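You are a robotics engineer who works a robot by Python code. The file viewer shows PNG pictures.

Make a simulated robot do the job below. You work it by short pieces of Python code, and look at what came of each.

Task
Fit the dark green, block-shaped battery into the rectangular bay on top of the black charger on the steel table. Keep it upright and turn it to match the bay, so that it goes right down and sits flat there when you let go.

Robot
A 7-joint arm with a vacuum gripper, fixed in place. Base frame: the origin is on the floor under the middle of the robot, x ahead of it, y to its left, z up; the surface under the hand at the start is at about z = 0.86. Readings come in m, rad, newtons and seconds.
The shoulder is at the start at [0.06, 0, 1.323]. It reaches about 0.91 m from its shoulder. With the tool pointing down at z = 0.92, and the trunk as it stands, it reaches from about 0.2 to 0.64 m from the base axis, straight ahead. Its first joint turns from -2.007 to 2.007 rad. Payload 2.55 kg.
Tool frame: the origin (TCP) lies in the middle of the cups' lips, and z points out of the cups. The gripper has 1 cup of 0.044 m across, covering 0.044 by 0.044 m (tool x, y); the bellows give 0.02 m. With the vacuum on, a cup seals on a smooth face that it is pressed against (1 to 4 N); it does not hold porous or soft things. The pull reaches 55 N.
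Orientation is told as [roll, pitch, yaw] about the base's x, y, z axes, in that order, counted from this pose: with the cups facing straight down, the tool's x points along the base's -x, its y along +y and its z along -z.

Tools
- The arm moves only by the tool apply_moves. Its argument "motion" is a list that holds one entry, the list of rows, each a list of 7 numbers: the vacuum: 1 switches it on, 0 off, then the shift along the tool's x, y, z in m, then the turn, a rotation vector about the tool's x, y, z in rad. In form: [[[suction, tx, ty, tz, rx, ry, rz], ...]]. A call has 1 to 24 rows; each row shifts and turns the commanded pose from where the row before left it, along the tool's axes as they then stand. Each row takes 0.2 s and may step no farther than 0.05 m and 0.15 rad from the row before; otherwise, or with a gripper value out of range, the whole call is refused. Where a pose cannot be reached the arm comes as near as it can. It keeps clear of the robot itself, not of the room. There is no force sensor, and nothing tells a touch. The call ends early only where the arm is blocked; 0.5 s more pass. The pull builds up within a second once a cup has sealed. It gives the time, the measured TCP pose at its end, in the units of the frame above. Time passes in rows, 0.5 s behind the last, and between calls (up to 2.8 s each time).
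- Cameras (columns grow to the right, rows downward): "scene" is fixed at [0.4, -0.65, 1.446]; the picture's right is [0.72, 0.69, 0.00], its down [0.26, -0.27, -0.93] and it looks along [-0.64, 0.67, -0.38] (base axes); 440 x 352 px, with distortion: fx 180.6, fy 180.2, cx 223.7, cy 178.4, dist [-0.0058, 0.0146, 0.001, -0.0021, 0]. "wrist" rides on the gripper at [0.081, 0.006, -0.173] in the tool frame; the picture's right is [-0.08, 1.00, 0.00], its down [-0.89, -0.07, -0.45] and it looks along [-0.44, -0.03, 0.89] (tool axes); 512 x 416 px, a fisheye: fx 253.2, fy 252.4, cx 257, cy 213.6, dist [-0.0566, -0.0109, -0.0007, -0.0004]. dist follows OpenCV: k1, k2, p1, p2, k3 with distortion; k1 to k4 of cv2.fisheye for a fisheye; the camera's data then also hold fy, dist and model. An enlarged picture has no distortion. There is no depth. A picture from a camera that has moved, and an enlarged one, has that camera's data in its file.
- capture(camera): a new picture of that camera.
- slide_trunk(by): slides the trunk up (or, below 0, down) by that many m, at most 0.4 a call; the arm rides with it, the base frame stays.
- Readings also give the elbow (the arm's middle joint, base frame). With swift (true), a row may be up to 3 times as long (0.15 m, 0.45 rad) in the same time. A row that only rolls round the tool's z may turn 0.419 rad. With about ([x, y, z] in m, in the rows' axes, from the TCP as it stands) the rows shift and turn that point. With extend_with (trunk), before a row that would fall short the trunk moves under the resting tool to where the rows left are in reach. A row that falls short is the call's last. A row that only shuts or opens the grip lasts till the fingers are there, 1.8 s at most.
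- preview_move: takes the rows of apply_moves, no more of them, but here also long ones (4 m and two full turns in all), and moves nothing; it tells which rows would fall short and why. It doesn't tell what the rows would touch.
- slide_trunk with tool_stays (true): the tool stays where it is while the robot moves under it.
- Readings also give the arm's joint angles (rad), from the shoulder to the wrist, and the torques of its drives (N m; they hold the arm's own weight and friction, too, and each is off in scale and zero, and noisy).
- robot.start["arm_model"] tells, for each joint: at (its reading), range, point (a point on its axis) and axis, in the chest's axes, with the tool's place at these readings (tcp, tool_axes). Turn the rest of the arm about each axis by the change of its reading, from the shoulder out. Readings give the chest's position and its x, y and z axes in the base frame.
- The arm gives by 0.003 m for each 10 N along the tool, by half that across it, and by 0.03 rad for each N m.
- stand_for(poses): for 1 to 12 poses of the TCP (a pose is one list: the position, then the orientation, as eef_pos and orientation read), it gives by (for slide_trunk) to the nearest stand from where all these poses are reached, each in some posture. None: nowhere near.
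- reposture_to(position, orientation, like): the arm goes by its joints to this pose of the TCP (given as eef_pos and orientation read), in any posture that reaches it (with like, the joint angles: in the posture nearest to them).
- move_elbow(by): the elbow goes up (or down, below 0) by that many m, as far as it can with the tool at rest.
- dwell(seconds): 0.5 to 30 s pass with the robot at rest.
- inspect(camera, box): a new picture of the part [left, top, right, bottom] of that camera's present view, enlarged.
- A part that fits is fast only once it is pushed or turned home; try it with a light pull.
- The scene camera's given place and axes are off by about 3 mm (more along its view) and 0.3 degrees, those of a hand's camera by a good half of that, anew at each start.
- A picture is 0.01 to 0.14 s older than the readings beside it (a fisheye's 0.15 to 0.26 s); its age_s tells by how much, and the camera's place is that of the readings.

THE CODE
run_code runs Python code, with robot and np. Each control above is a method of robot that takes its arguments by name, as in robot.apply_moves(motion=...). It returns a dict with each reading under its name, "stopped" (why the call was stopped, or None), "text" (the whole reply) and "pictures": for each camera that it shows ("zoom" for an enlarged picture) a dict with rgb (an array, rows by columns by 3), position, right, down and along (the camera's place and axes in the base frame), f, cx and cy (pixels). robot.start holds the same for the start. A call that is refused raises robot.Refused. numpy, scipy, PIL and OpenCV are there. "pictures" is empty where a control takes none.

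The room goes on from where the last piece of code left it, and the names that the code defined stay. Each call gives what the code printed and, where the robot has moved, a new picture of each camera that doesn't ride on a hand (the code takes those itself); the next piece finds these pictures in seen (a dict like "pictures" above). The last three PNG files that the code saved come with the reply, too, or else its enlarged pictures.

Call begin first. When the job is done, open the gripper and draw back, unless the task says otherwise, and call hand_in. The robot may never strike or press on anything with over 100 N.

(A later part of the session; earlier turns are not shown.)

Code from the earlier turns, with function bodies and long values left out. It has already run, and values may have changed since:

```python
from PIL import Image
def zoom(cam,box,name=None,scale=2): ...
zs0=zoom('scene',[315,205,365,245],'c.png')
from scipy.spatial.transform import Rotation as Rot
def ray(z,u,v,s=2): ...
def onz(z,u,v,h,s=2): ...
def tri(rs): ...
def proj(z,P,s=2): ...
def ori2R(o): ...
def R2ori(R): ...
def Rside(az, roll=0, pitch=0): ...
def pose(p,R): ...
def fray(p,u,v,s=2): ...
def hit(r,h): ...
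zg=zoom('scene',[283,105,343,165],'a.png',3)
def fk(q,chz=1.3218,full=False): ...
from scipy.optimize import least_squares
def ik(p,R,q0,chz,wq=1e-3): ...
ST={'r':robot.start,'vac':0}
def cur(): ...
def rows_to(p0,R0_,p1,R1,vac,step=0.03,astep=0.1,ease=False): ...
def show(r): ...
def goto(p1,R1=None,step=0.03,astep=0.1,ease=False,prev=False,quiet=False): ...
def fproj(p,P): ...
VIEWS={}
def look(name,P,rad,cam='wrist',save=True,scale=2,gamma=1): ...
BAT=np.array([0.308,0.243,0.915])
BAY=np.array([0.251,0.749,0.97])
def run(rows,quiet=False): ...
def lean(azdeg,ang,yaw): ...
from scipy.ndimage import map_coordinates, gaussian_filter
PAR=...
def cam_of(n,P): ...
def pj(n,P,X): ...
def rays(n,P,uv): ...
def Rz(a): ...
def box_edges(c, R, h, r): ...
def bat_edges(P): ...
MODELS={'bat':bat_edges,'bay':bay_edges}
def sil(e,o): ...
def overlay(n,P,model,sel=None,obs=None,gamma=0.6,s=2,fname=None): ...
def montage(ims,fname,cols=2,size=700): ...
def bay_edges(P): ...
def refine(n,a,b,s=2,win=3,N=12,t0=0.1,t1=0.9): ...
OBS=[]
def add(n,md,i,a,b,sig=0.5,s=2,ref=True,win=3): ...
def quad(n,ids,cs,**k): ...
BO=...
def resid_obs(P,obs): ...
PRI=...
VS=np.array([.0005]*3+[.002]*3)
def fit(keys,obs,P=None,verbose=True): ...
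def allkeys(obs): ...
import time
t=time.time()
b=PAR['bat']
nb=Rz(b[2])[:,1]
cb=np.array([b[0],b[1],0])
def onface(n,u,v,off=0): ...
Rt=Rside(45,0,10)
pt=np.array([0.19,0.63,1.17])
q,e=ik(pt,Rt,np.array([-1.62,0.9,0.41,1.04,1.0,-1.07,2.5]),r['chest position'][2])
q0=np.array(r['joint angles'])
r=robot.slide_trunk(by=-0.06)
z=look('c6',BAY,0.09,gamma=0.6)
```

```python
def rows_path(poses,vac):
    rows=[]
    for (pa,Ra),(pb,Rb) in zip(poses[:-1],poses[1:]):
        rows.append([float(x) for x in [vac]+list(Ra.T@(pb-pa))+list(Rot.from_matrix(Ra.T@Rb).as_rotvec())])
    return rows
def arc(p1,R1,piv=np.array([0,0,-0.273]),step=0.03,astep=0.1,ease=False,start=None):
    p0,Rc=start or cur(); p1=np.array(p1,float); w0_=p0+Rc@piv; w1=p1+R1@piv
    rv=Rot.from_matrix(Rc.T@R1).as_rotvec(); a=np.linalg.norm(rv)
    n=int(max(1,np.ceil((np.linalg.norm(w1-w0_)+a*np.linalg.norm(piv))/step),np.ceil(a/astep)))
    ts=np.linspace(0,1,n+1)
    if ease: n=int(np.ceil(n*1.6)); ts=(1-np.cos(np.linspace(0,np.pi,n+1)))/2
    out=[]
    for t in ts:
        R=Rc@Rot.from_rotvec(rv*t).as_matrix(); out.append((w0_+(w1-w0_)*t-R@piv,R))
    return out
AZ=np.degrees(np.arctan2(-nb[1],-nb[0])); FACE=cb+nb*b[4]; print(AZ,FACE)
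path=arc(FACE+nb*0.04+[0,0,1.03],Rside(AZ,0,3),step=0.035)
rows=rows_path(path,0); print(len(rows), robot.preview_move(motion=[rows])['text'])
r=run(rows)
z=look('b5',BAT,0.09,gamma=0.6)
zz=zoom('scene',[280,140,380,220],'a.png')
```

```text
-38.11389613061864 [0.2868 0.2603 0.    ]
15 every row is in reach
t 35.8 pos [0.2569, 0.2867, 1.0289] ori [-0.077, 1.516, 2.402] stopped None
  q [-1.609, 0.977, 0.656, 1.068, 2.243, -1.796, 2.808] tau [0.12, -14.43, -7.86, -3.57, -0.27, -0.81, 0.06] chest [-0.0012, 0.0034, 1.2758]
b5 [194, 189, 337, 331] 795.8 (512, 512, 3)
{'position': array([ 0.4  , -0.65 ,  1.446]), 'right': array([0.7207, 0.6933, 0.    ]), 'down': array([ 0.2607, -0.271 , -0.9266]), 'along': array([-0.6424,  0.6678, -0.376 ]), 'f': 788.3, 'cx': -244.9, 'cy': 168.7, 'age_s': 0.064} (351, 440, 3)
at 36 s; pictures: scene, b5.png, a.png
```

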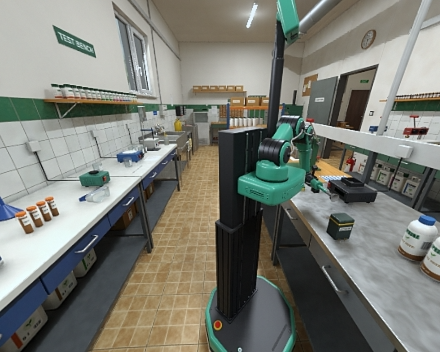

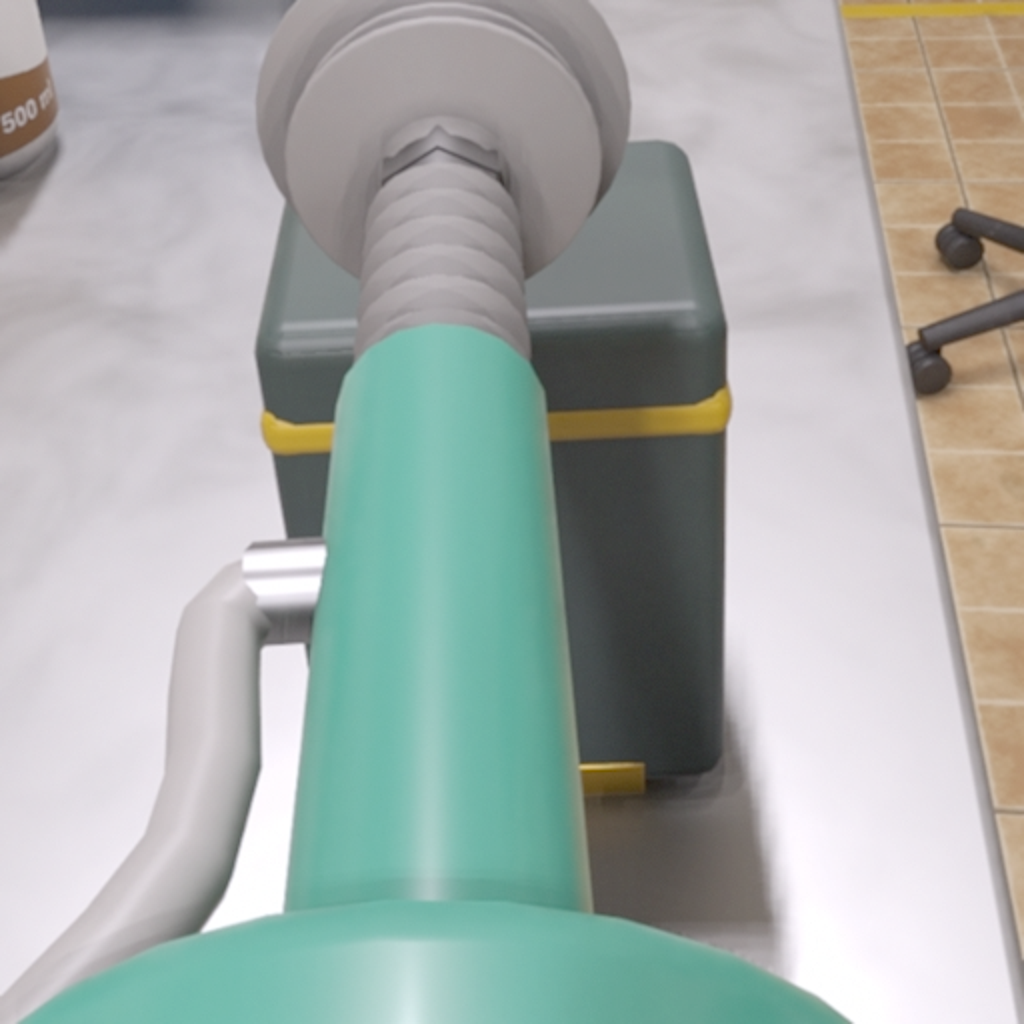

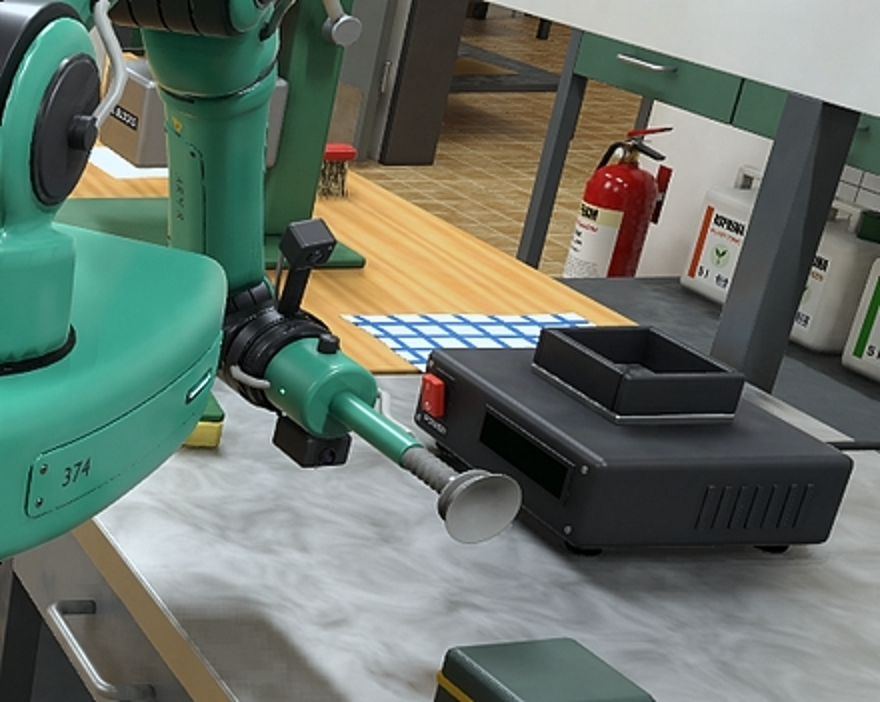

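```python
zg['cam']='scene'; VIEWS['sg']=zg
def ony(n,u,v,y,s):
    o,d=rays(n,PAR,(np.array([u,v])+.5)/s-.5); d=d[0]; return o+d*(y-o[1])/d[1]
t0=np.array(robot.start['eef_pos'])
for uv,dy in [((553,892),0),((477,890),0),((629,897),0),((820,378),.014),((800,492),.014),((790,398),-.014),((770,503),-.014),((533,280),0),((790,268),0),((558,30),0),((850,20),0),((885,20),0)]:
    print(uv,ony('sg',*uv,t0[1]+dy,3)-t0)
r=goto(FACE+nb*0.04+[0,0,0.96],Rside(AZ,0,3))
z=look('s1',[0.17,0.35,0.94],0.17,cam='scene',scale=3,gamma=0.7)
print(fk(r['joint angles'],r['chest position'][2],True)[2])
```

```text
(553, 892) [-0.0014  0.     -0.0027]
(477, 890) [-0.0255  0.     -0.0064]
(629, 897) [ 0.0221  0.     -0.0002]
(820, 378) [0.0448 0.014  0.1611]
(800, 492) [0.0453 0.014  0.1277]
(790, 398) [ 0.0456 -0.014   0.1576]
(770, 503) [ 0.0456 -0.014   0.1274]
(533, 280) [-0.0388  0.      0.186 ]
(790, 268) [0.0348 0.     0.1929]
(558, 30) [-0.0432  0.      0.2582]
(850, 20) [0.0383 0.     0.2608]
(885, 20) [0.0476 0.     0.2608]
t 36.9 pos [0.2541, 0.2829, 0.9612] ori [-0.043, 1.52, 2.431] stopped None
  q [-1.614, 1.222, 0.614, 0.895, 2.255, -1.782, 2.833] tau [0.85, -15.28, -6.87, -3.01, -0.4, -0.69, 0.14] chest [-0.0013, 0.0036, 1.2758]
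s1 [287, 172, 348, 233] 1033.3 (351, 440, 3)
[[ 0.0589  0.      1.176 ]
 [ 0.0589 -0.0003  1.276 ]
 [ 0.0526  0.1468  1.3299]
 [ 0.0465  0.2889  1.2547]
 [ 0.0432  0.3622  1.1764]
 [ 0.0393  0.4484  0.9794]
 [ 0.0943  0.4052  0.9755]]
at 37 s; pictures: scene, s1.png
```

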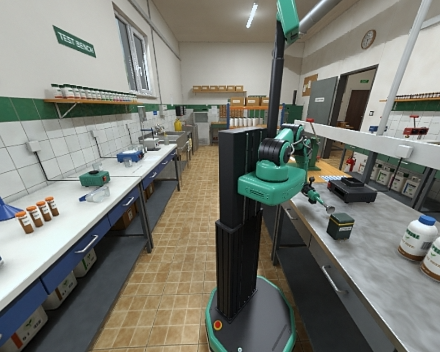

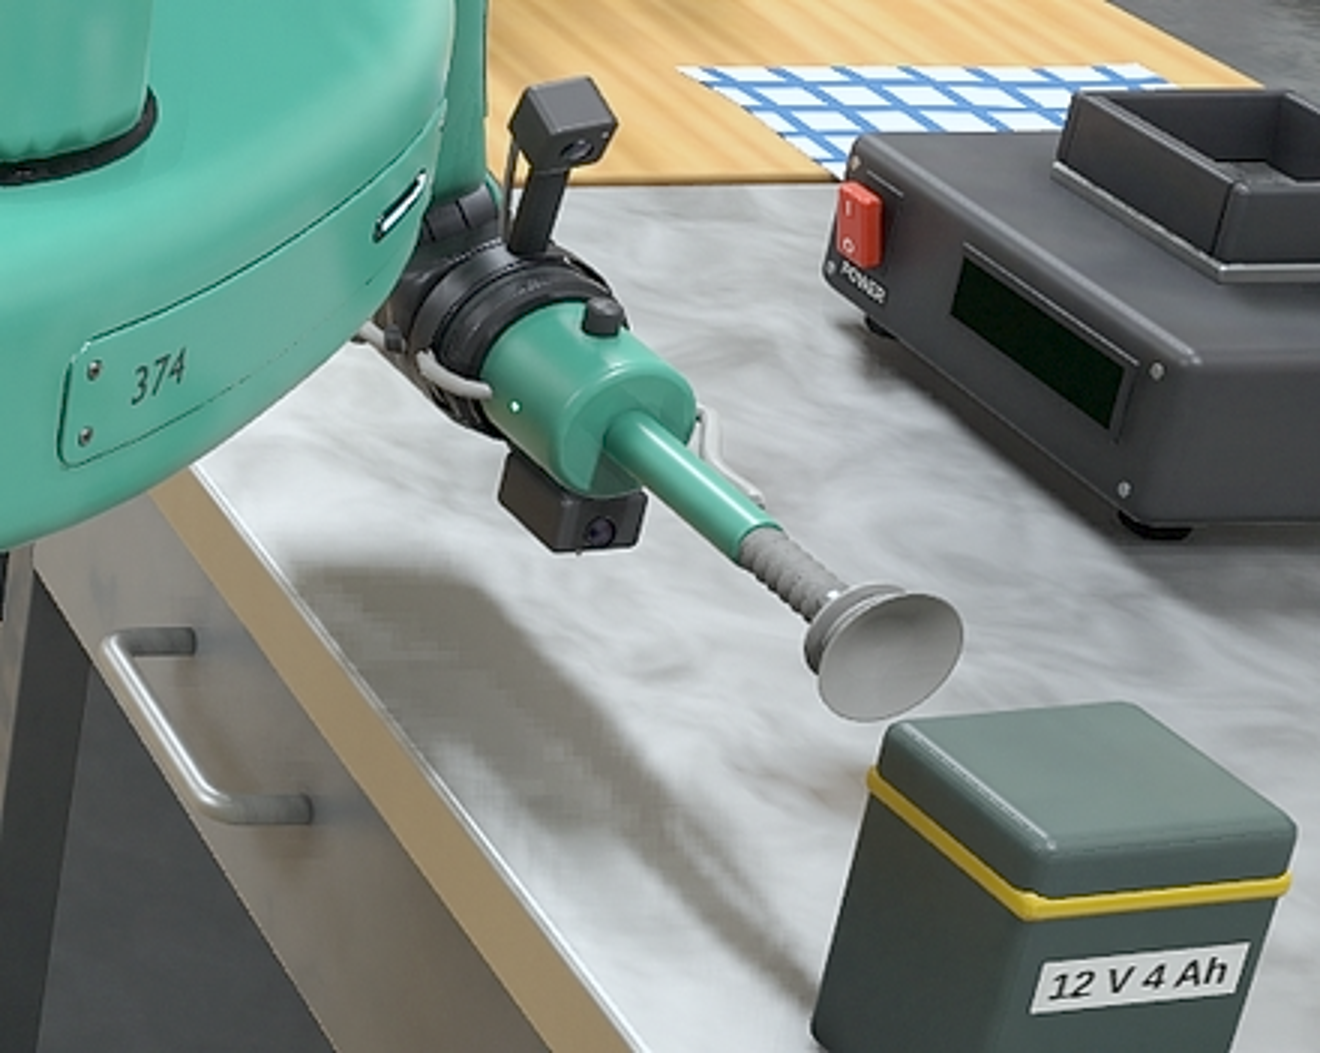

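```python
Rg=Rside(AZ,0,1.0); ZG=0.918
r=goto(FACE+nb*0.035+[0,0,ZG+0.012],Rg,step=0.012)
r=goto(FACE+nb*0.015+[0,0,ZG],Rg,step=0.006)
z=look('b6',[0.295,0.254,0.91],0.085,gamma=0.6)
z2=look('s2',[0.25,0.29,0.92],0.12,cam='scene',scale=3,gamma=0.7)
overlay('b6',PAR,'bat',fname='b6.png')
p_,R_=cur(); print(p_-FACE, Rot.from_matrix(R_@Rg.T).as_rotvec())
```

```text
t 37.9 pos [0.261, 0.2818, 0.9298] ori [0.221, 1.556, 2.698] stopped None
  q [-1.602, 1.395, 0.557, 0.775, 2.227, -1.813, 2.815] tau [-0.14, -15.61, -6.56, -3.13, -0.39, -0.67, 0.14] chest [-0.0012, 0.0035, 1.2758]
t 39.3 pos [0.275, 0.2693, 0.9167] ori [0.181, 1.552, 2.662] stopped None
  q [-1.573, 1.407, 0.576, 0.78, 2.204, -1.78, 2.838] tau [0.62, -14.52, -6.88, -3.52, -0.39, -0.85, 0.06] chest [-0.0012, 0.0034, 1.2758]
b6 [165, 111, 352, 299] 607.7 (512, 512, 3)
s2 [306, 192, 353, 239] 1343.8 (351, 440, 3)
[-0.0118  0.009   0.9167] [-0.002   0.0029  0.0046]
at 39 s; pictures: scene, s2.png, b6.png
```

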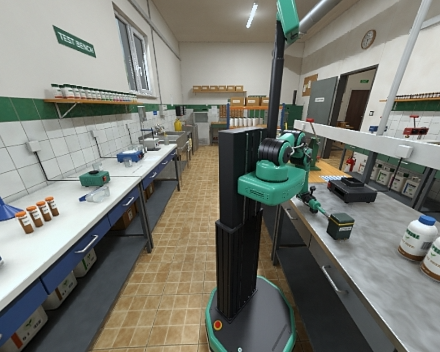

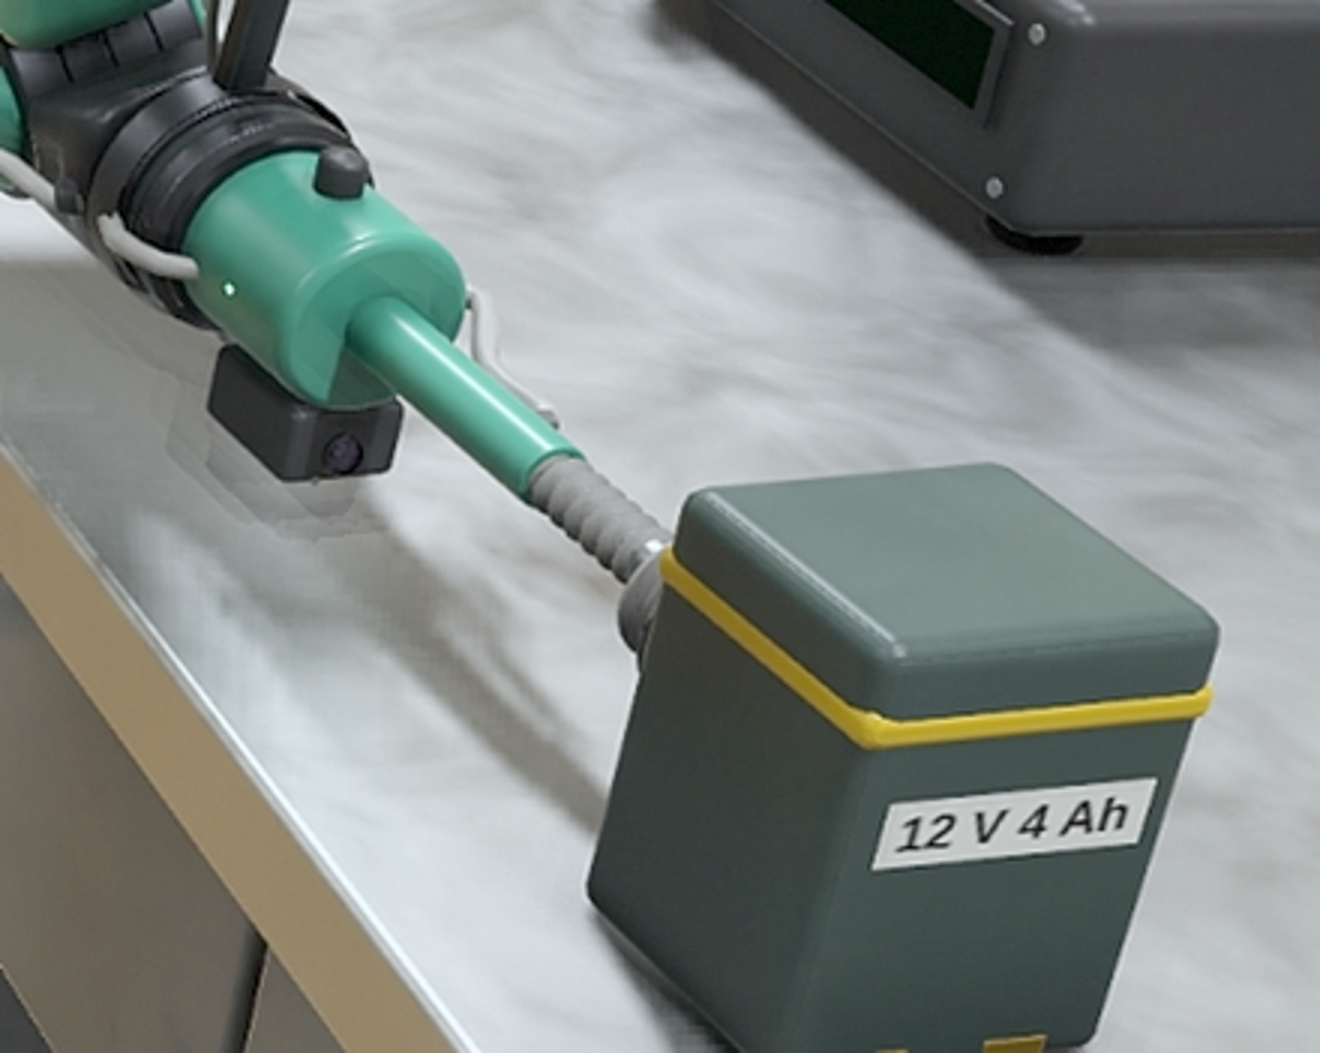

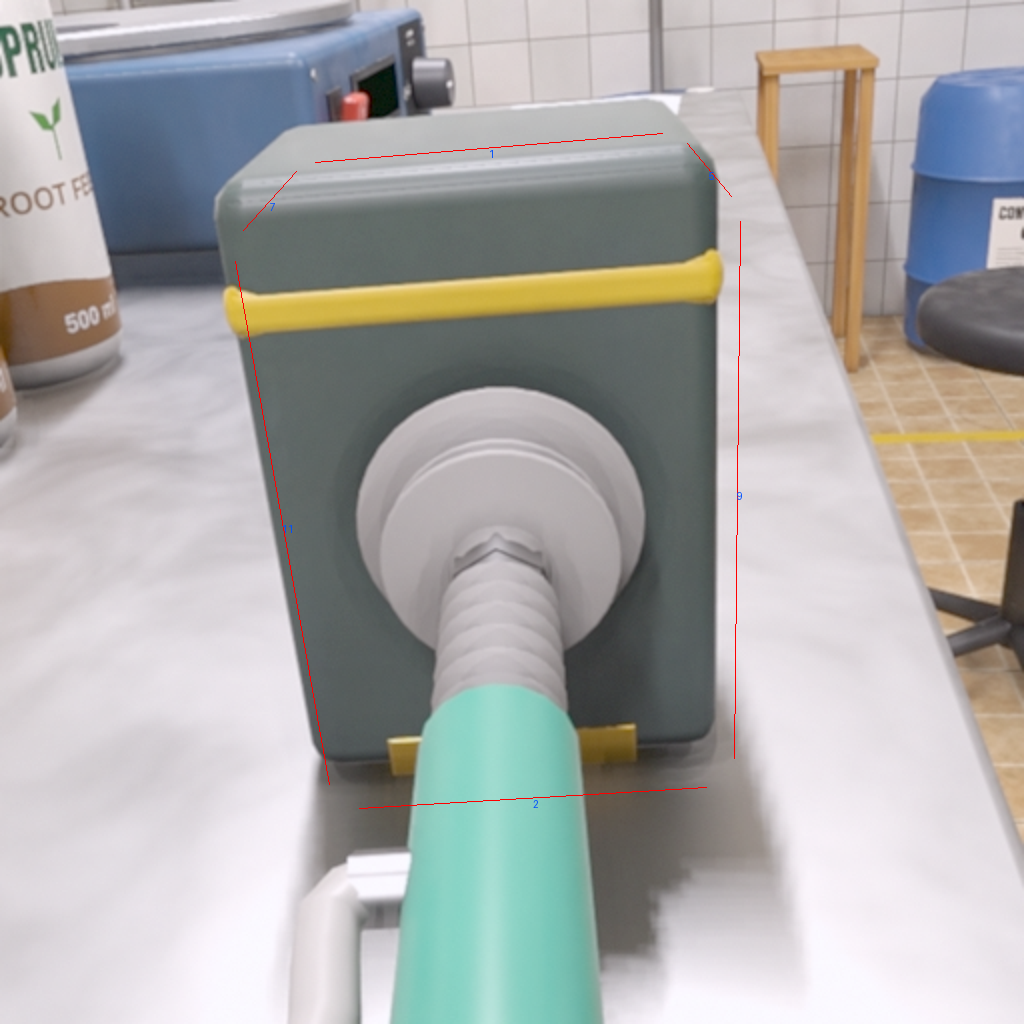

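```python
zn=robot.inspect(camera='scene',box=[315,205,365,245])['pictures']['zoom']
d=np.abs(zn['rgb'].astype(int)-zs0['rgb'].astype(int)).mean(2)
montage([Image.fromarray(zn['rgb']),Image.fromarray(np.clip(d*4,0,255).astype(np.uint8)).convert('RGB')],'a.png',2,440)
OBS=[o for o in OBS if not ((o[0]=='c3' and o[2]==1) or (o[0]=='c4' and o[2] in(11,5)))]
add('c3','bay',0,(465,847),(783,732),1)
for i,a,b_ in [(1,(305,126),(640,100)),(9,(718,320),(714,715)),(11,(240,345),(312,735)),(7,(282,132),(225,188)),(5,(668,107),(708,152))]: add('b6','bat',i,a,b_)
add('b6','bat',2,(640,744),(700,740),1.5);add('b6','bat',2,(335,761),(385,759),1.5)
for i,a,b_ in [(9,(725,440),(722,750)),(11,(273,460),(286,535)),(7,(285,205),(257,335)),(5,(688,160),(724,305))]: add('b5','bat',i,a,b_)
add('b5','bat',1,(630,142),(668,141),1)
for i,a,b_,sg in [(10,(275,562),(580,544),.7),(6,(355,417),(525,406),.7),(17,(458,486),(450,548),.5),(16,(496,484),(491,546),.5),(18,(458,485),(496,483),.5),(5,(290,295),(217,585),1),(8,(335,281),(455,272),1),(3,(347,422),(320,556),1)]: add('c6','bay',i,a,b_,sg)
fit(['he','se','bat','bay','strip']+allkeys(OBS),OBS)
print(np.degrees([PAR['bat'][2],PAR['bay'][2]]))
montage([overlay('b5',PAR,'bat',obs=OBS),overlay('b6',PAR,'bat',obs=OBS),overlay('c6',PAR,'bay',obs=OBS)],'b.png',3,650)
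```

```text
he [ 0.0018  0.002   0.0002 -0.0003 -0.003   0.0011] +- [0.0004 0.0004 0.0007 0.0011 0.0011 0.0012]
se [ 0.0015 -0.     -0.0035  0.0023  0.0034  0.0046] +- [0.0019 0.0016 0.0027 0.0019 0.0019 0.0023]
bat [0.3123 0.2411 0.9029 0.0388 0.0317 0.8604 0.97   0.006 ] +- [0.0003 0.0003 0.002  0.0001 0.0001 0.0006 0.0004 0.0003]
bay [ 0.2587  0.7521 -0.7853  0.0448  0.0374  0.9536  0.985   0.0063  0.0011] +- [0.0004 0.0005 0.0019 0.0001 0.0001 0.0008 0.0008 0.0002 0.0009]
strip [ 0.016   0.004   0.01   -0.0003  0.0049] +- [0.0001 0.     0.     0.0002 0.0001]
v_b0 [ 0.0001 -0.0006  0.     -0.0016 -0.001  -0.0009] 
v_b1 [-0.     -0.0001 -0.      0.0009 -0.0014  0.0003] 
v_b2 [-0.0005  0.      0.      0.0004  0.002  -0.0002] 
v_b3 [-0.0002  0.0003 -0.0004 -0.0006 -0.0002  0.0001] 
v_b4 [ 0.0009  0.0008  0.0005  0.0013  0.0001 -0.0077] 
v_b5 [ 0.0013  0.0006  0.0008 -0.0026 -0.0002  0.0039] 
v_b6 [-0.0016 -0.0011 -0.0011 -0.0003  0.0016 -0.0006] 
v_c0 [ 0.0003  0.      0.0002  0.0002 -0.0007 -0.0015] 
v_c2 [-0.0011 -0.0001 -0.0002 -0.0019  0.0028  0.0067] 
v_c3 [ 0.0005  0.0001  0.0001  0.0008  0.     -0.0001] 
v_c4 [ 0.0004  0.0006  0.0006  0.0018 -0.0005 -0.001 ] 
v_c5 [-0.0002 -0.0006 -0.0004 -0.0011 -0.     -0.001 ] 
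v_c6 [ 0.0002 -0.     -0.0002 -0.0013  0.0007 -0.0004] 
  big ('sc', 'bay', 8) [ 1.4256 -1.6431]
  big ('b4', 'bat', 5) [ 0.852  -1.0666]
  big ('b4', 'bat', 3) [ 0.8668 -1.089 ]
  big ('b4', 'bat', 7) [ 0.2831 -1.4435]
  big ('b4', 'bat', 0) [ 1.664  -0.1066]
  big ('b6', 'bat', 1) [ 0.4395 -1.038 ]
  big ('b5', 'bat', 7) [-1.2307 -0.018 ]
  big ('b5', 'bat', 5) [-1.7833 -0.2444]
cost 117.3963470040519 326
[ 51.7314 -44.9964]
at 39 s; pictures: a.png, b.png
```

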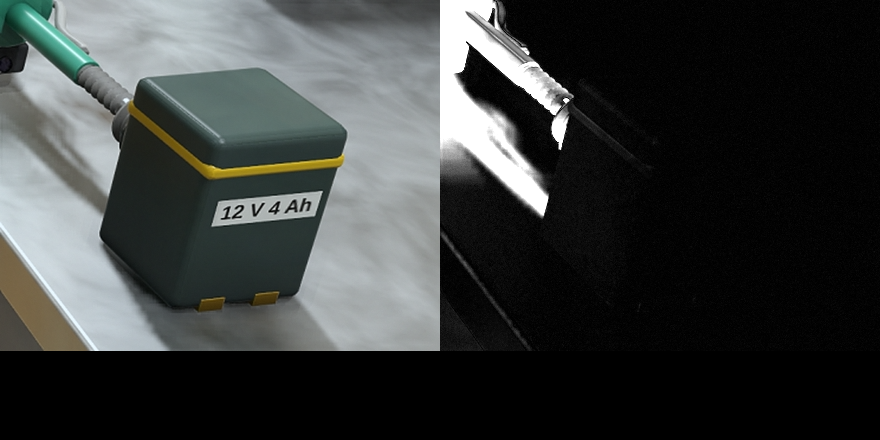

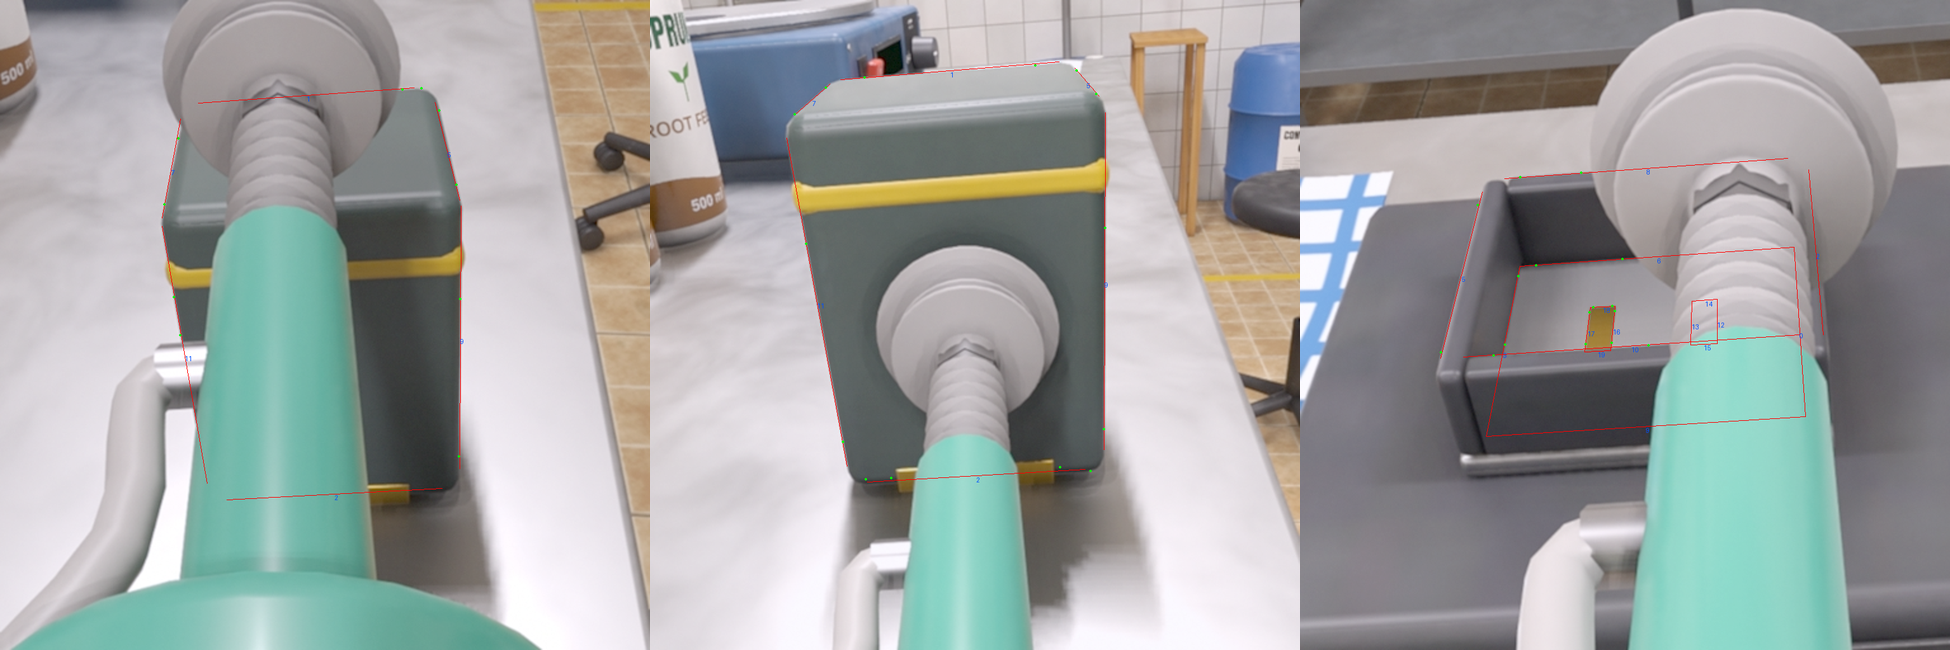

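```python
VS=np.array([.0011]*3+[.0035]*3)
for k in PRI:
    if k.startswith('v_'): PRI[k]=(np.zeros(6),VS)
# extra battery features in its own frame (origin bottom centre): band (lo,hi) and tabs on the +y face
PAR['ft']=np.array([0.0885,0.0935,0.016,0.007,0.008,0.0,0.001]); PRI['ft']=(PAR['ft'].copy(),np.array([1,1,1,1,1,.001,.0005]))
def bat_local(P):
    b=P['bat'];H=b[6]-b[5];f=P['ft'];ex,ey,ez=np.eye(3)
    E=box_edges(np.array([0,0,H/2]),np.eye(3),[b[3],b[4],H/2],b[7])
    y=b[4]+f[6]
    E.append((np.array([-.03,y,f[0]]),np.array([.03,y,f[0]]),0,ey,-ez))  #12 band low
    E.append((np.array([-.03,b[4],f[1]]),np.array([.03,b[4],f[1]]),0,ey,ez))   #13 band high
    for sg in (1,-1):
        x0,x1=sg*(f[2]-f[3]),sg*(f[2]+f[3])
        E.append((np.array([x0,b[4],f[4]]),np.array([x1,b[4],f[4]]),0,ey,ez))      #14/17 top
        E.append((np.array([x0,y,f[5]]),np.array([x1,y,f[5]]),0,ey,-ez))     #15/18 bottom
        E.append((np.array([x1,y,f[5]]),np.array([x1,y,f[4]]),0,ey,ex*sg))   #16/19 outer
    return E
def xf(E,c,R): return [(c+R@e[0],c+R@e[1],e[2],R@e[3],R@e[4]) for e in E]
def bat_edges(P):
    b=P['bat']; return xf(bat_local(P),np.array([b[0],b[1],b[5]]),Rz(b[2]))
MODELS['bat']=bat_edges
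for i,a,b_ in [(12,(260,333),(690,301)),(13,(260,294),(690,261)),(17,(582,728),(635,725)),(18,(585,764),(636,761)),(19,(636,727),(636,760)),(14,(390,739),(420,737)),(15,(394,775),(413,774)),(16,(389,741),(393,773))]: add('b6','bat',i,a,b_,0.7)
for i,a,b_ in [(12,(552,441),(700,433)),(13,(552,413),(700,403)),(17,(582,765),(643,762)),(18,(586,796),(643,793)),(19,(644,764),(644,792))]: add('b5','bat',i,a,b_,0.7)
for i,a,b_ in [(12,(310,405),(750,512)),(13,(310,428),(745,534))]: add('b1','bat',i,a,b_,0.7)
fit(['he','se','bat','bay','strip','ft']+allkeys(OBS),OBS)
def true_tcp(n):
    z=VIEWS[n];d=PAR['v_'+n]; return z['tcp']+d[:3],Rot.from_rotvec(d[3:]).as_matrix()@z['R']
b=PAR['bat'];p_,R_=true_tcp('b6');Rb=Rz(b[2])
print('tcp in battery frame',Rb.T@(p_-[b[0],b[1],b[5]]),'\n',Rb.T@R_)
overlay('b6',PAR,'bat',obs=OBS,fname='a.png')
```

```text
he [ 0.0015  0.0016 -0.0001 -0.001  -0.0026  0.0003] +- [0.0006 0.0005 0.0011 0.0013 0.0013 0.0016]
se [ 0.0017 -0.0006 -0.0035  0.0019  0.0032  0.0047] +- [0.0022 0.002  0.0032 0.002  0.002  0.0024]
bat [0.3122 0.2412 0.903  0.0389 0.0317 0.8604 0.9702 0.006 ] +- [0.0006 0.0005 0.0023 0.0001 0.0001 0.0009 0.0007 0.0003]
bay [ 0.2584  0.7521 -0.7845  0.0449  0.0375  0.9533  0.9849  0.0063  0.0012] +- [0.0007 0.0009 0.0025 0.0002 0.0002 0.0013 0.0013 0.0002 0.0009]
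strip [ 0.016   0.004   0.01   -0.0003  0.0049] +- [0.0001 0.     0.0001 0.0002 0.0001]
ft [ 0.0869  0.0924  0.0161  0.0071  0.0074 -0.0007  0.0005] +- [0.0005 0.0005 0.7071 0.7071 0.0004 0.0004 0.0003]
v_b0 [ 0.0001 -0.0008 -0.0001 -0.0008 -0.0009 -0.0002] 
v_b1 [-0.0005  0.0001  0.      0.0011 -0.0027  0.0011] 
v_b2 [-0.0004  0.      0.0002  0.0014  0.0021  0.0004] 
v_b3 [-0.0005  0.0004 -0.001  -0.0013  0.0001  0.001 ] 
v_b4 [ 0.0012  0.0006  0.0008  0.0016  0.0025 -0.0141] 
v_b5 [ 0.0016  0.0005  0.0007 -0.0049  0.0028  0.0078] 
v_b6 [-0.0019 -0.0011 -0.0013  0.      0.0013 -0.0005] 
v_c0 [ 0.0005  0.0001  0.0003 -0.0004  0.0003 -0.0017] 
v_c2 [-0.0015  0.0001 -0.0003 -0.0023  0.0024  0.0062] 
v_c3 [ 0.0008 -0.0003  0.0003  0.002   0.0018  0.0006] 
v_c4 [ 0.0004  0.0006  0.0013  0.0007 -0.0003 -0.001 ] 
v_c5 [-0.0004 -0.0004 -0.0006 -0.0009 -0.0005 -0.0011] 
v_c6 [ 0.0004  0.0001 -0.0006 -0.0014  0.0018 -0.0001] 
  big ('sc', 'bay', 8) [ 1.3374 -1.74  ]
  big ('b6', 'bat', 1) [ 0.3009 -1.1046]
  big ('b6', 'bat', 2) [ 3.0484 -1.2411]
  big ('b5', 'bat', 5) [-1.0571  0.0683]
cost 76.02715588540909 363
tcp in battery frame [-0.003   0.0474  0.055 ] 
 [[ 0.0043 -1.      0.0067]
 [-0.0195 -0.0068 -0.9998]
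 [ 0.9998  0.0042 -0.0196]]
at 39 s; pictures: a.png
```

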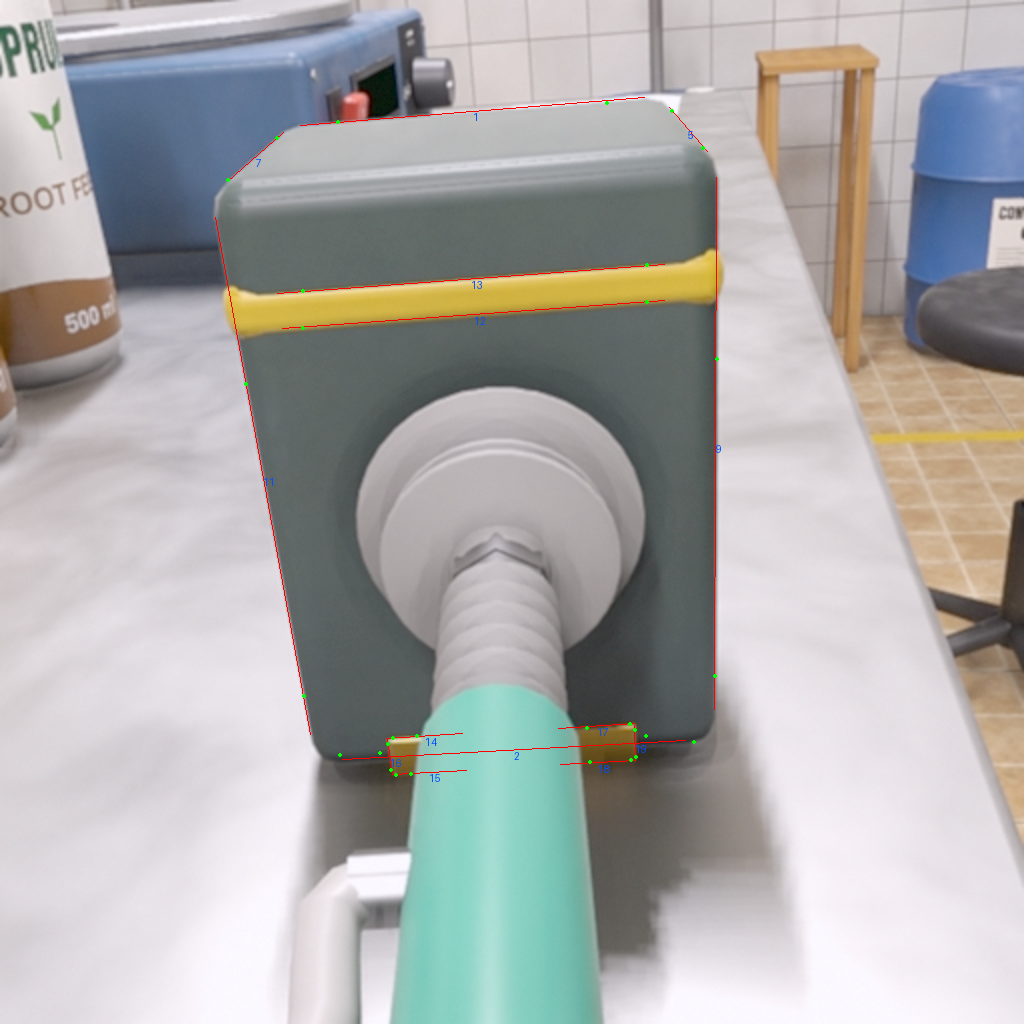

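```python
tau_free=np.array(ST['r']['joint torques'])
r=run([[0,0.0036,-0.0014,0.003,0,0,0],[0,0.0036,-0.0014,0.003,0,0,0]])
ST['vac']=1
r=run([[1,0,0,0.002,0,0,0]]*3+[[1,0,0,0.001,0,0,0]]*8+[[1,0,0,0,0,0,0]]*5)
print(r['text'])
z=look('g1',[0.295,0.254,0.915],0.085,gamma=0.6)
overlay('g1',PAR,'bat',fname='g1.png')
zn=robot.inspect(camera='scene',box=[315,205,365,245])['pictures']['zoom']
d=np.abs(zn['rgb'].astype(int)-zs0['rgb'].astype(int)).mean(2)
montage([Image.fromarray(zn['rgb']),Image.fromarray(np.clip(d*4,0,255).astype(np.uint8)).convert('RGB')],'a.png',2,440)
```

```text
t 40.0 pos [0.2801, 0.2699, 0.9239] ori [0.209, 1.555, 2.69] stopped None
  q [-1.557, 1.375, 0.59, 0.803, 2.19, -1.773, 2.84] tau [0.39, -14.71, -6.65, -3.1, -0.35, -0.74, 0.1] chest [-0.0013, 0.0038, 1.2749]
t 43.3 pos [0.2915, 0.2623, 0.9232] ori [0.176, 1.551, 2.658] stopped None
  q [-1.52, 1.335, 0.625, 0.845, 2.162, -1.735, 2.862] tau [20.81, -3.11, 5.92, 6.53, -0.08, -0.43, 0.12] chest [-0.007, 0.0101, 1.2752]
time_s: 43.3
eef_pos: [0.2915, 0.2623, 0.9232]
orientation: [0.176, 1.551, 2.658]
joint angles: [-1.52, 1.335, 0.625, 0.845, 2.162, -1.735, 2.862]
joint torques: [20.81, -3.11, 5.92, 6.53, -0.08, -0.43, 0.12]
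elbow: [0.0761, 0.2837, 1.2169]
joints allow a turn about the tool's z of: [0.175, -5.934]
trunk travel left (down, up): [-0.825, 0.165]
chest position: [-0.007, 0.0101, 1.2752]
chest axes: [[1.0, 0.0, 0.006], [0.0, 1.0, -0.0074], [-0.006, 0.0074, 1.0]]
g1 [161, 113, 361, 313] 559.7 (512, 512, 3)
at 43 s; pictures: scene, g1.png, a.png
```

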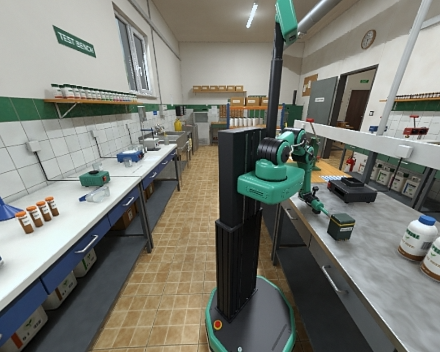

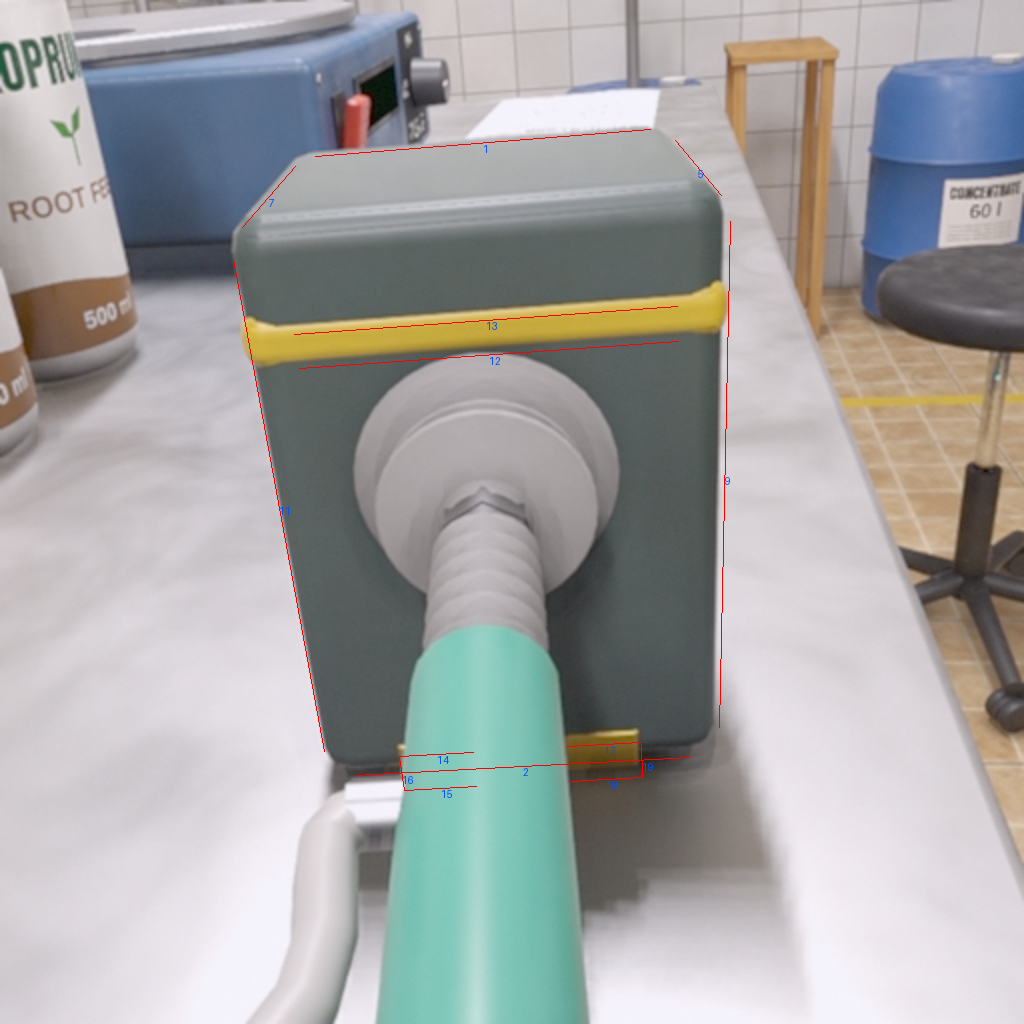

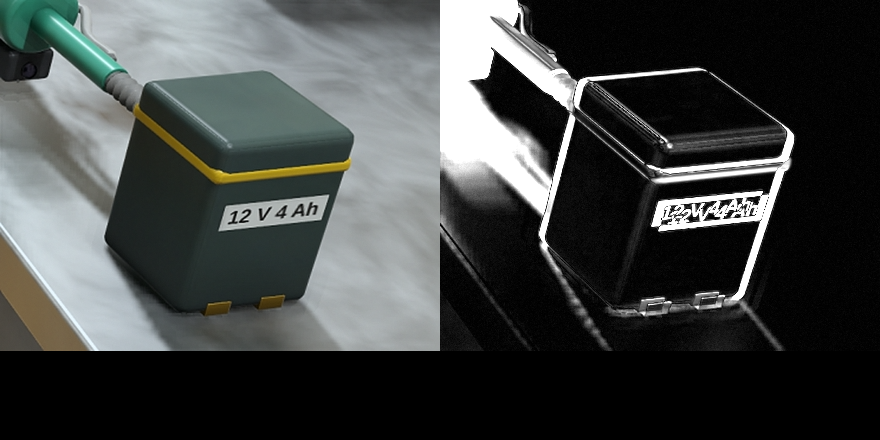

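```python
def wrench(r,tau0):
    q=np.array(r['joint angles']); J=np.zeros((6,7)); p0,Rq=fk(q)
    for i in range(7):
        dq=q.copy();dq[i]+=1e-5;p1,R1=fk(dq);J[:3,i]=(p1-p0)/1e-5;J[3:,i]=Rot.from_matrix(R1@Rq.T).as_rotvec()/1e-5
    w=np.array([1,1,1,1,4,4,4.])
    F=np.linalg.lstsq(J[:3].T*w[:,None],-(np.array(r['joint torques'])-tau0)*w,rcond=None)[0]
    return Rq.T@F
print('force on tool (tool axes)',wrench(ST['r'],tau_free))
for i in range(3):
    r=robot.dwell(seconds=0.5); ST['r']=r; show(r); print(wrench(r,tau_free))
```

```text
force on tool (tool axes) [  1.5549  -0.4656 -56.8208]
t 43.8 pos [0.2916, 0.2623, 0.9231] ori [0.175, 1.551, 2.658] stopped None
  q [-1.52, 1.335, 0.625, 0.845, 2.162, -1.735, 2.862] tau [20.59, -3.44, 5.75, 6.56, -0.07, -0.51, 0.12] chest [-0.0069, 0.0101, 1.2752]
[  1.2516  -0.5732 -56.0932]
t 44.3 pos [0.2916, 0.2622, 0.9231] ori [0.175, 1.551, 2.658] stopped None
  q [-1.52, 1.335, 0.625, 0.845, 2.162, -1.735, 2.862] tau [20.43, -3.6, 5.87, 6.63, -0.1, -0.59, 0.1] chest [-0.0069, 0.0101, 1.2752]
[  0.9422  -0.5942 -55.9625]
t 44.8 pos [0.2917, 0.2622, 0.9231] ori [0.175, 1.549, 2.656] stopped None
  q [-1.52, 1.335, 0.625, 0.845, 2.162, -1.735, 2.862] tau [20.47, -3.64, 5.69, 6.52, -0.1, -0.65, 0.12] chest [-0.0068, 0.0101, 1.2752]
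[  0.7302  -0.6158 -55.7878]
at 45 s; pictures: scene
```

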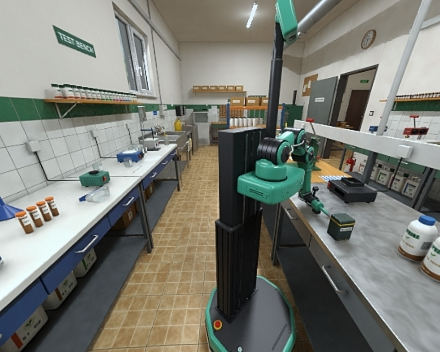

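```python
r=run([[1,0.002,0,0,0,0,0]]*3+[[1,0.003,0,0,0,0,0]]*3+[[1,0,0,0,0,0,0]]*2); print(wrench(r,tau_free))
z=look('g2',[0.298,0.252,0.93],0.085,gamma=0.6)
z2=look('s3',[0.30,0.25,0.925],0.10,cam='scene',scale=3,gamma=0.7)
```

```text
t 46.6 pos [0.291, 0.2592, 0.9381] ori [0.018, 1.55, 2.491] stopped None
  q [-1.518, 1.265, 0.651, 0.895, 2.168, -1.73, 2.873] tau [19.39, -5.62, 4.42, 6.29, -0.89, -2.68, 0.07] chest [-0.0071, 0.0103, 1.2743]
[ -7.0188   0.0185 -54.3158]
g2 [159, 113, 357, 312] 566.3 (512, 512, 3)
s3 [318, 201, 360, 243] 1502.1 (351, 440, 3)
at 47 s; pictures: scene, g2.png, s3.png
```

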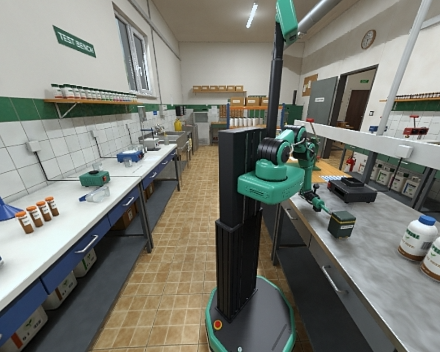

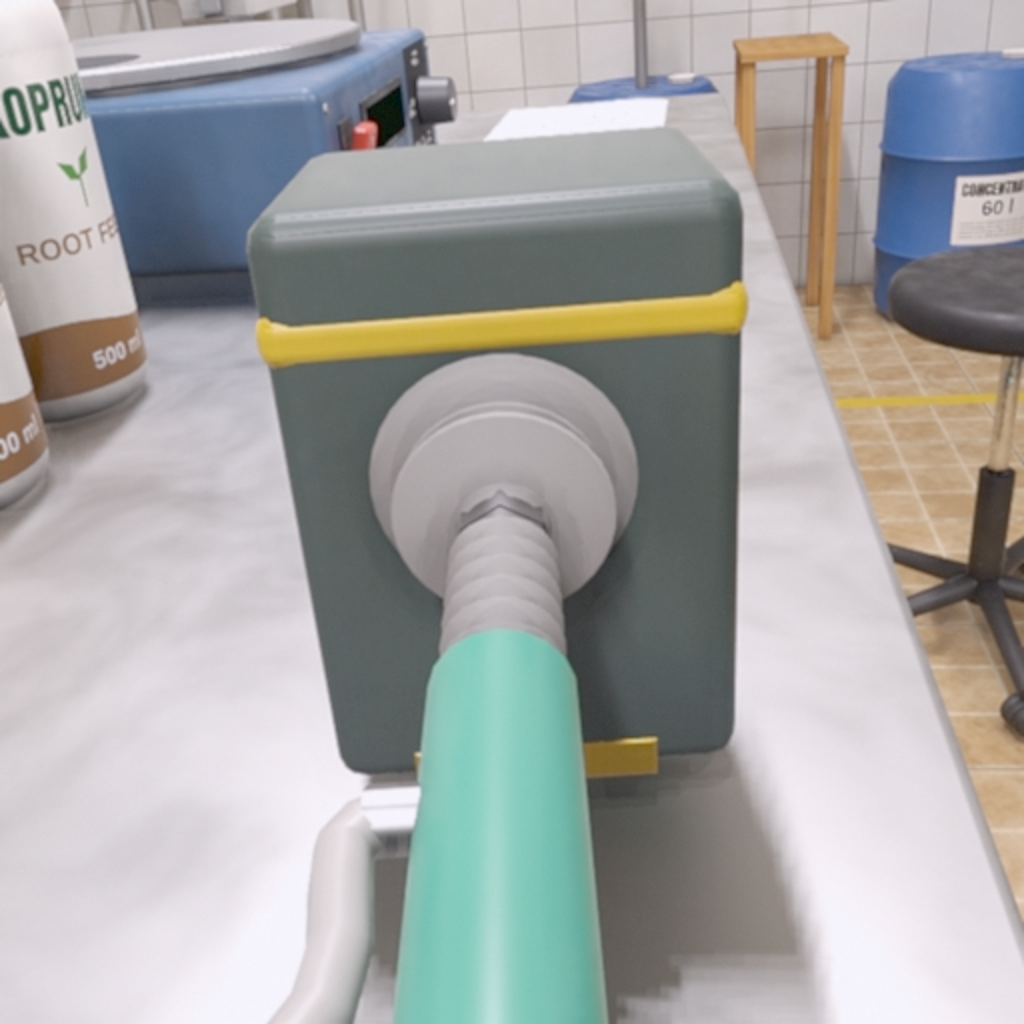

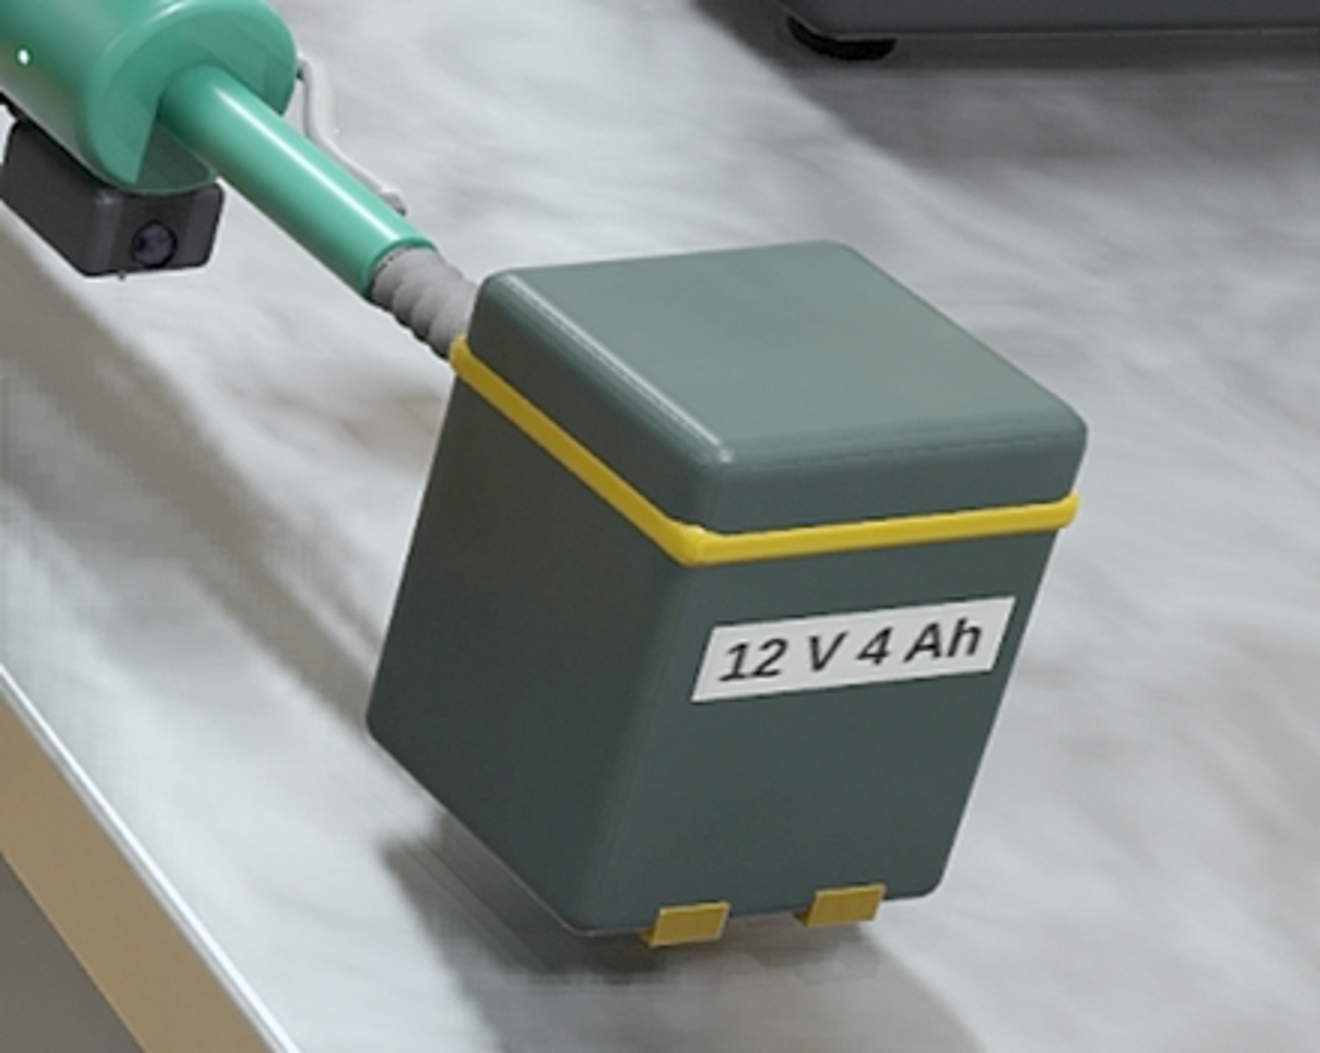

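```python
RB0=np.array([[0,-1,0],[0,0,-1],[1,0,0.]]).T  # battery axes in tool frame (columns)
print(RB0)
def tool_pose(n,P):
    z=VIEWS[n];d=P.get('v_'+n,np.zeros(6)); return z['tcp']+d[:3],Rot.from_rotvec(d[3:]).as_matrix()@z['R']
def held_pose(n,P,key):
    p_,R_=tool_pose(n,P);h=P[key]; return p_+R_@h[:3],R_@Rot.from_rotvec(h[3:]).as_matrix()@RB0
def mk_held(n,key):
    if key not in PAR:
        PAR[key]=PAR.get('hlast',np.array([-0.062,0,0.0317,0,0,0])).copy(); PRI[key]=(PAR[key].copy(),np.array([.02]*3+[.1]*3))
    MODELS['h:'+n]=lambda P: xf(bat_local(P),*held_pose(n,P,key))
    return 'h:'+n
md=mk_held('g2','h2')
O2=[];n0=len(OBS)
for i,a,b_ in [(1,(325,153),(660,128)),(9,(741,345),(733,725)),(11,(274,375),(340,745)),(7,(305,162),(255,222)),(5,(683,135),(735,190)),(12,(290,364),(715,335)),(13,(290,326),(715,296)),(17,(587,742),(655,737)),(18,(590,777),(656,774)),(19,(657,739),(657,772)),(2,(665,753),(715,750)),(2,(360,773),(410,770))]: add('g2',md,i,a,b_,0.6)
for i,a,b_ in [(3,(500,268),(820,240)),(7,(850,246),(1075,405)),(9,(448,385),(368,705)),(10,(1055,545),(945,880)),(4,(378,738),(570,925))]: add('s3',md,i,a,b_,0.6,s=3)
O2=OBS[n0:]
fit(['h2','v_g2'],O2); PAR['hlast']=PAR['h2'].copy()
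montage([overlay('g2',PAR,md,obs=O2),overlay('s3',PAR,md,obs=O2)],'a.png',2,800)
print(held_pose('g2',PAR,'h2'))
r=run([[1,0.005,0,0,0,0,0]]+[[1,0.01,0,0,0,0,0]]*14+[[1,0.005,0,0,0,0,0]]); print(wrench(r,tau_free))
```

```text
[[ 0.  0.  1.]
 [-1.  0.  0.]
 [ 0. -1.  0.]]
h2 [-0.0615  0.0024  0.0325  0.0046  0.0052  0.0036] +- [0.0001 0.0002 0.0002 0.0042 0.0022 0.0021]
v_g2 [ 0.0006  0.0007 -0.0008  0.0009 -0.0005  0.0005] 
  big ('s3', 'h:g2', 4) [0.3007 1.2791]
cost 6.42119203544867 46
(array([0.3146, 0.2387, 0.8751]), array([[ 0.6159, -0.7877,  0.0098],
       [ 0.7878,  0.6158, -0.0131],
       [ 0.0043,  0.0157,  0.9999]]))
t 50.0 pos [0.2945, 0.2583, 1.0878] ori [0.013, 1.547, 2.488] stopped None
  q [-1.508, 0.716, 0.744, 1.283, 2.149, -1.763, 2.812] tau [20.15, -8.4, 0.62, 5.7, -0.86, -2.43, 0.05] chest [-0.0069, 0.0099, 1.2742]
[ -5.9606  -0.0774 -55.6755]
at 50 s; pictures: scene, a.png
```

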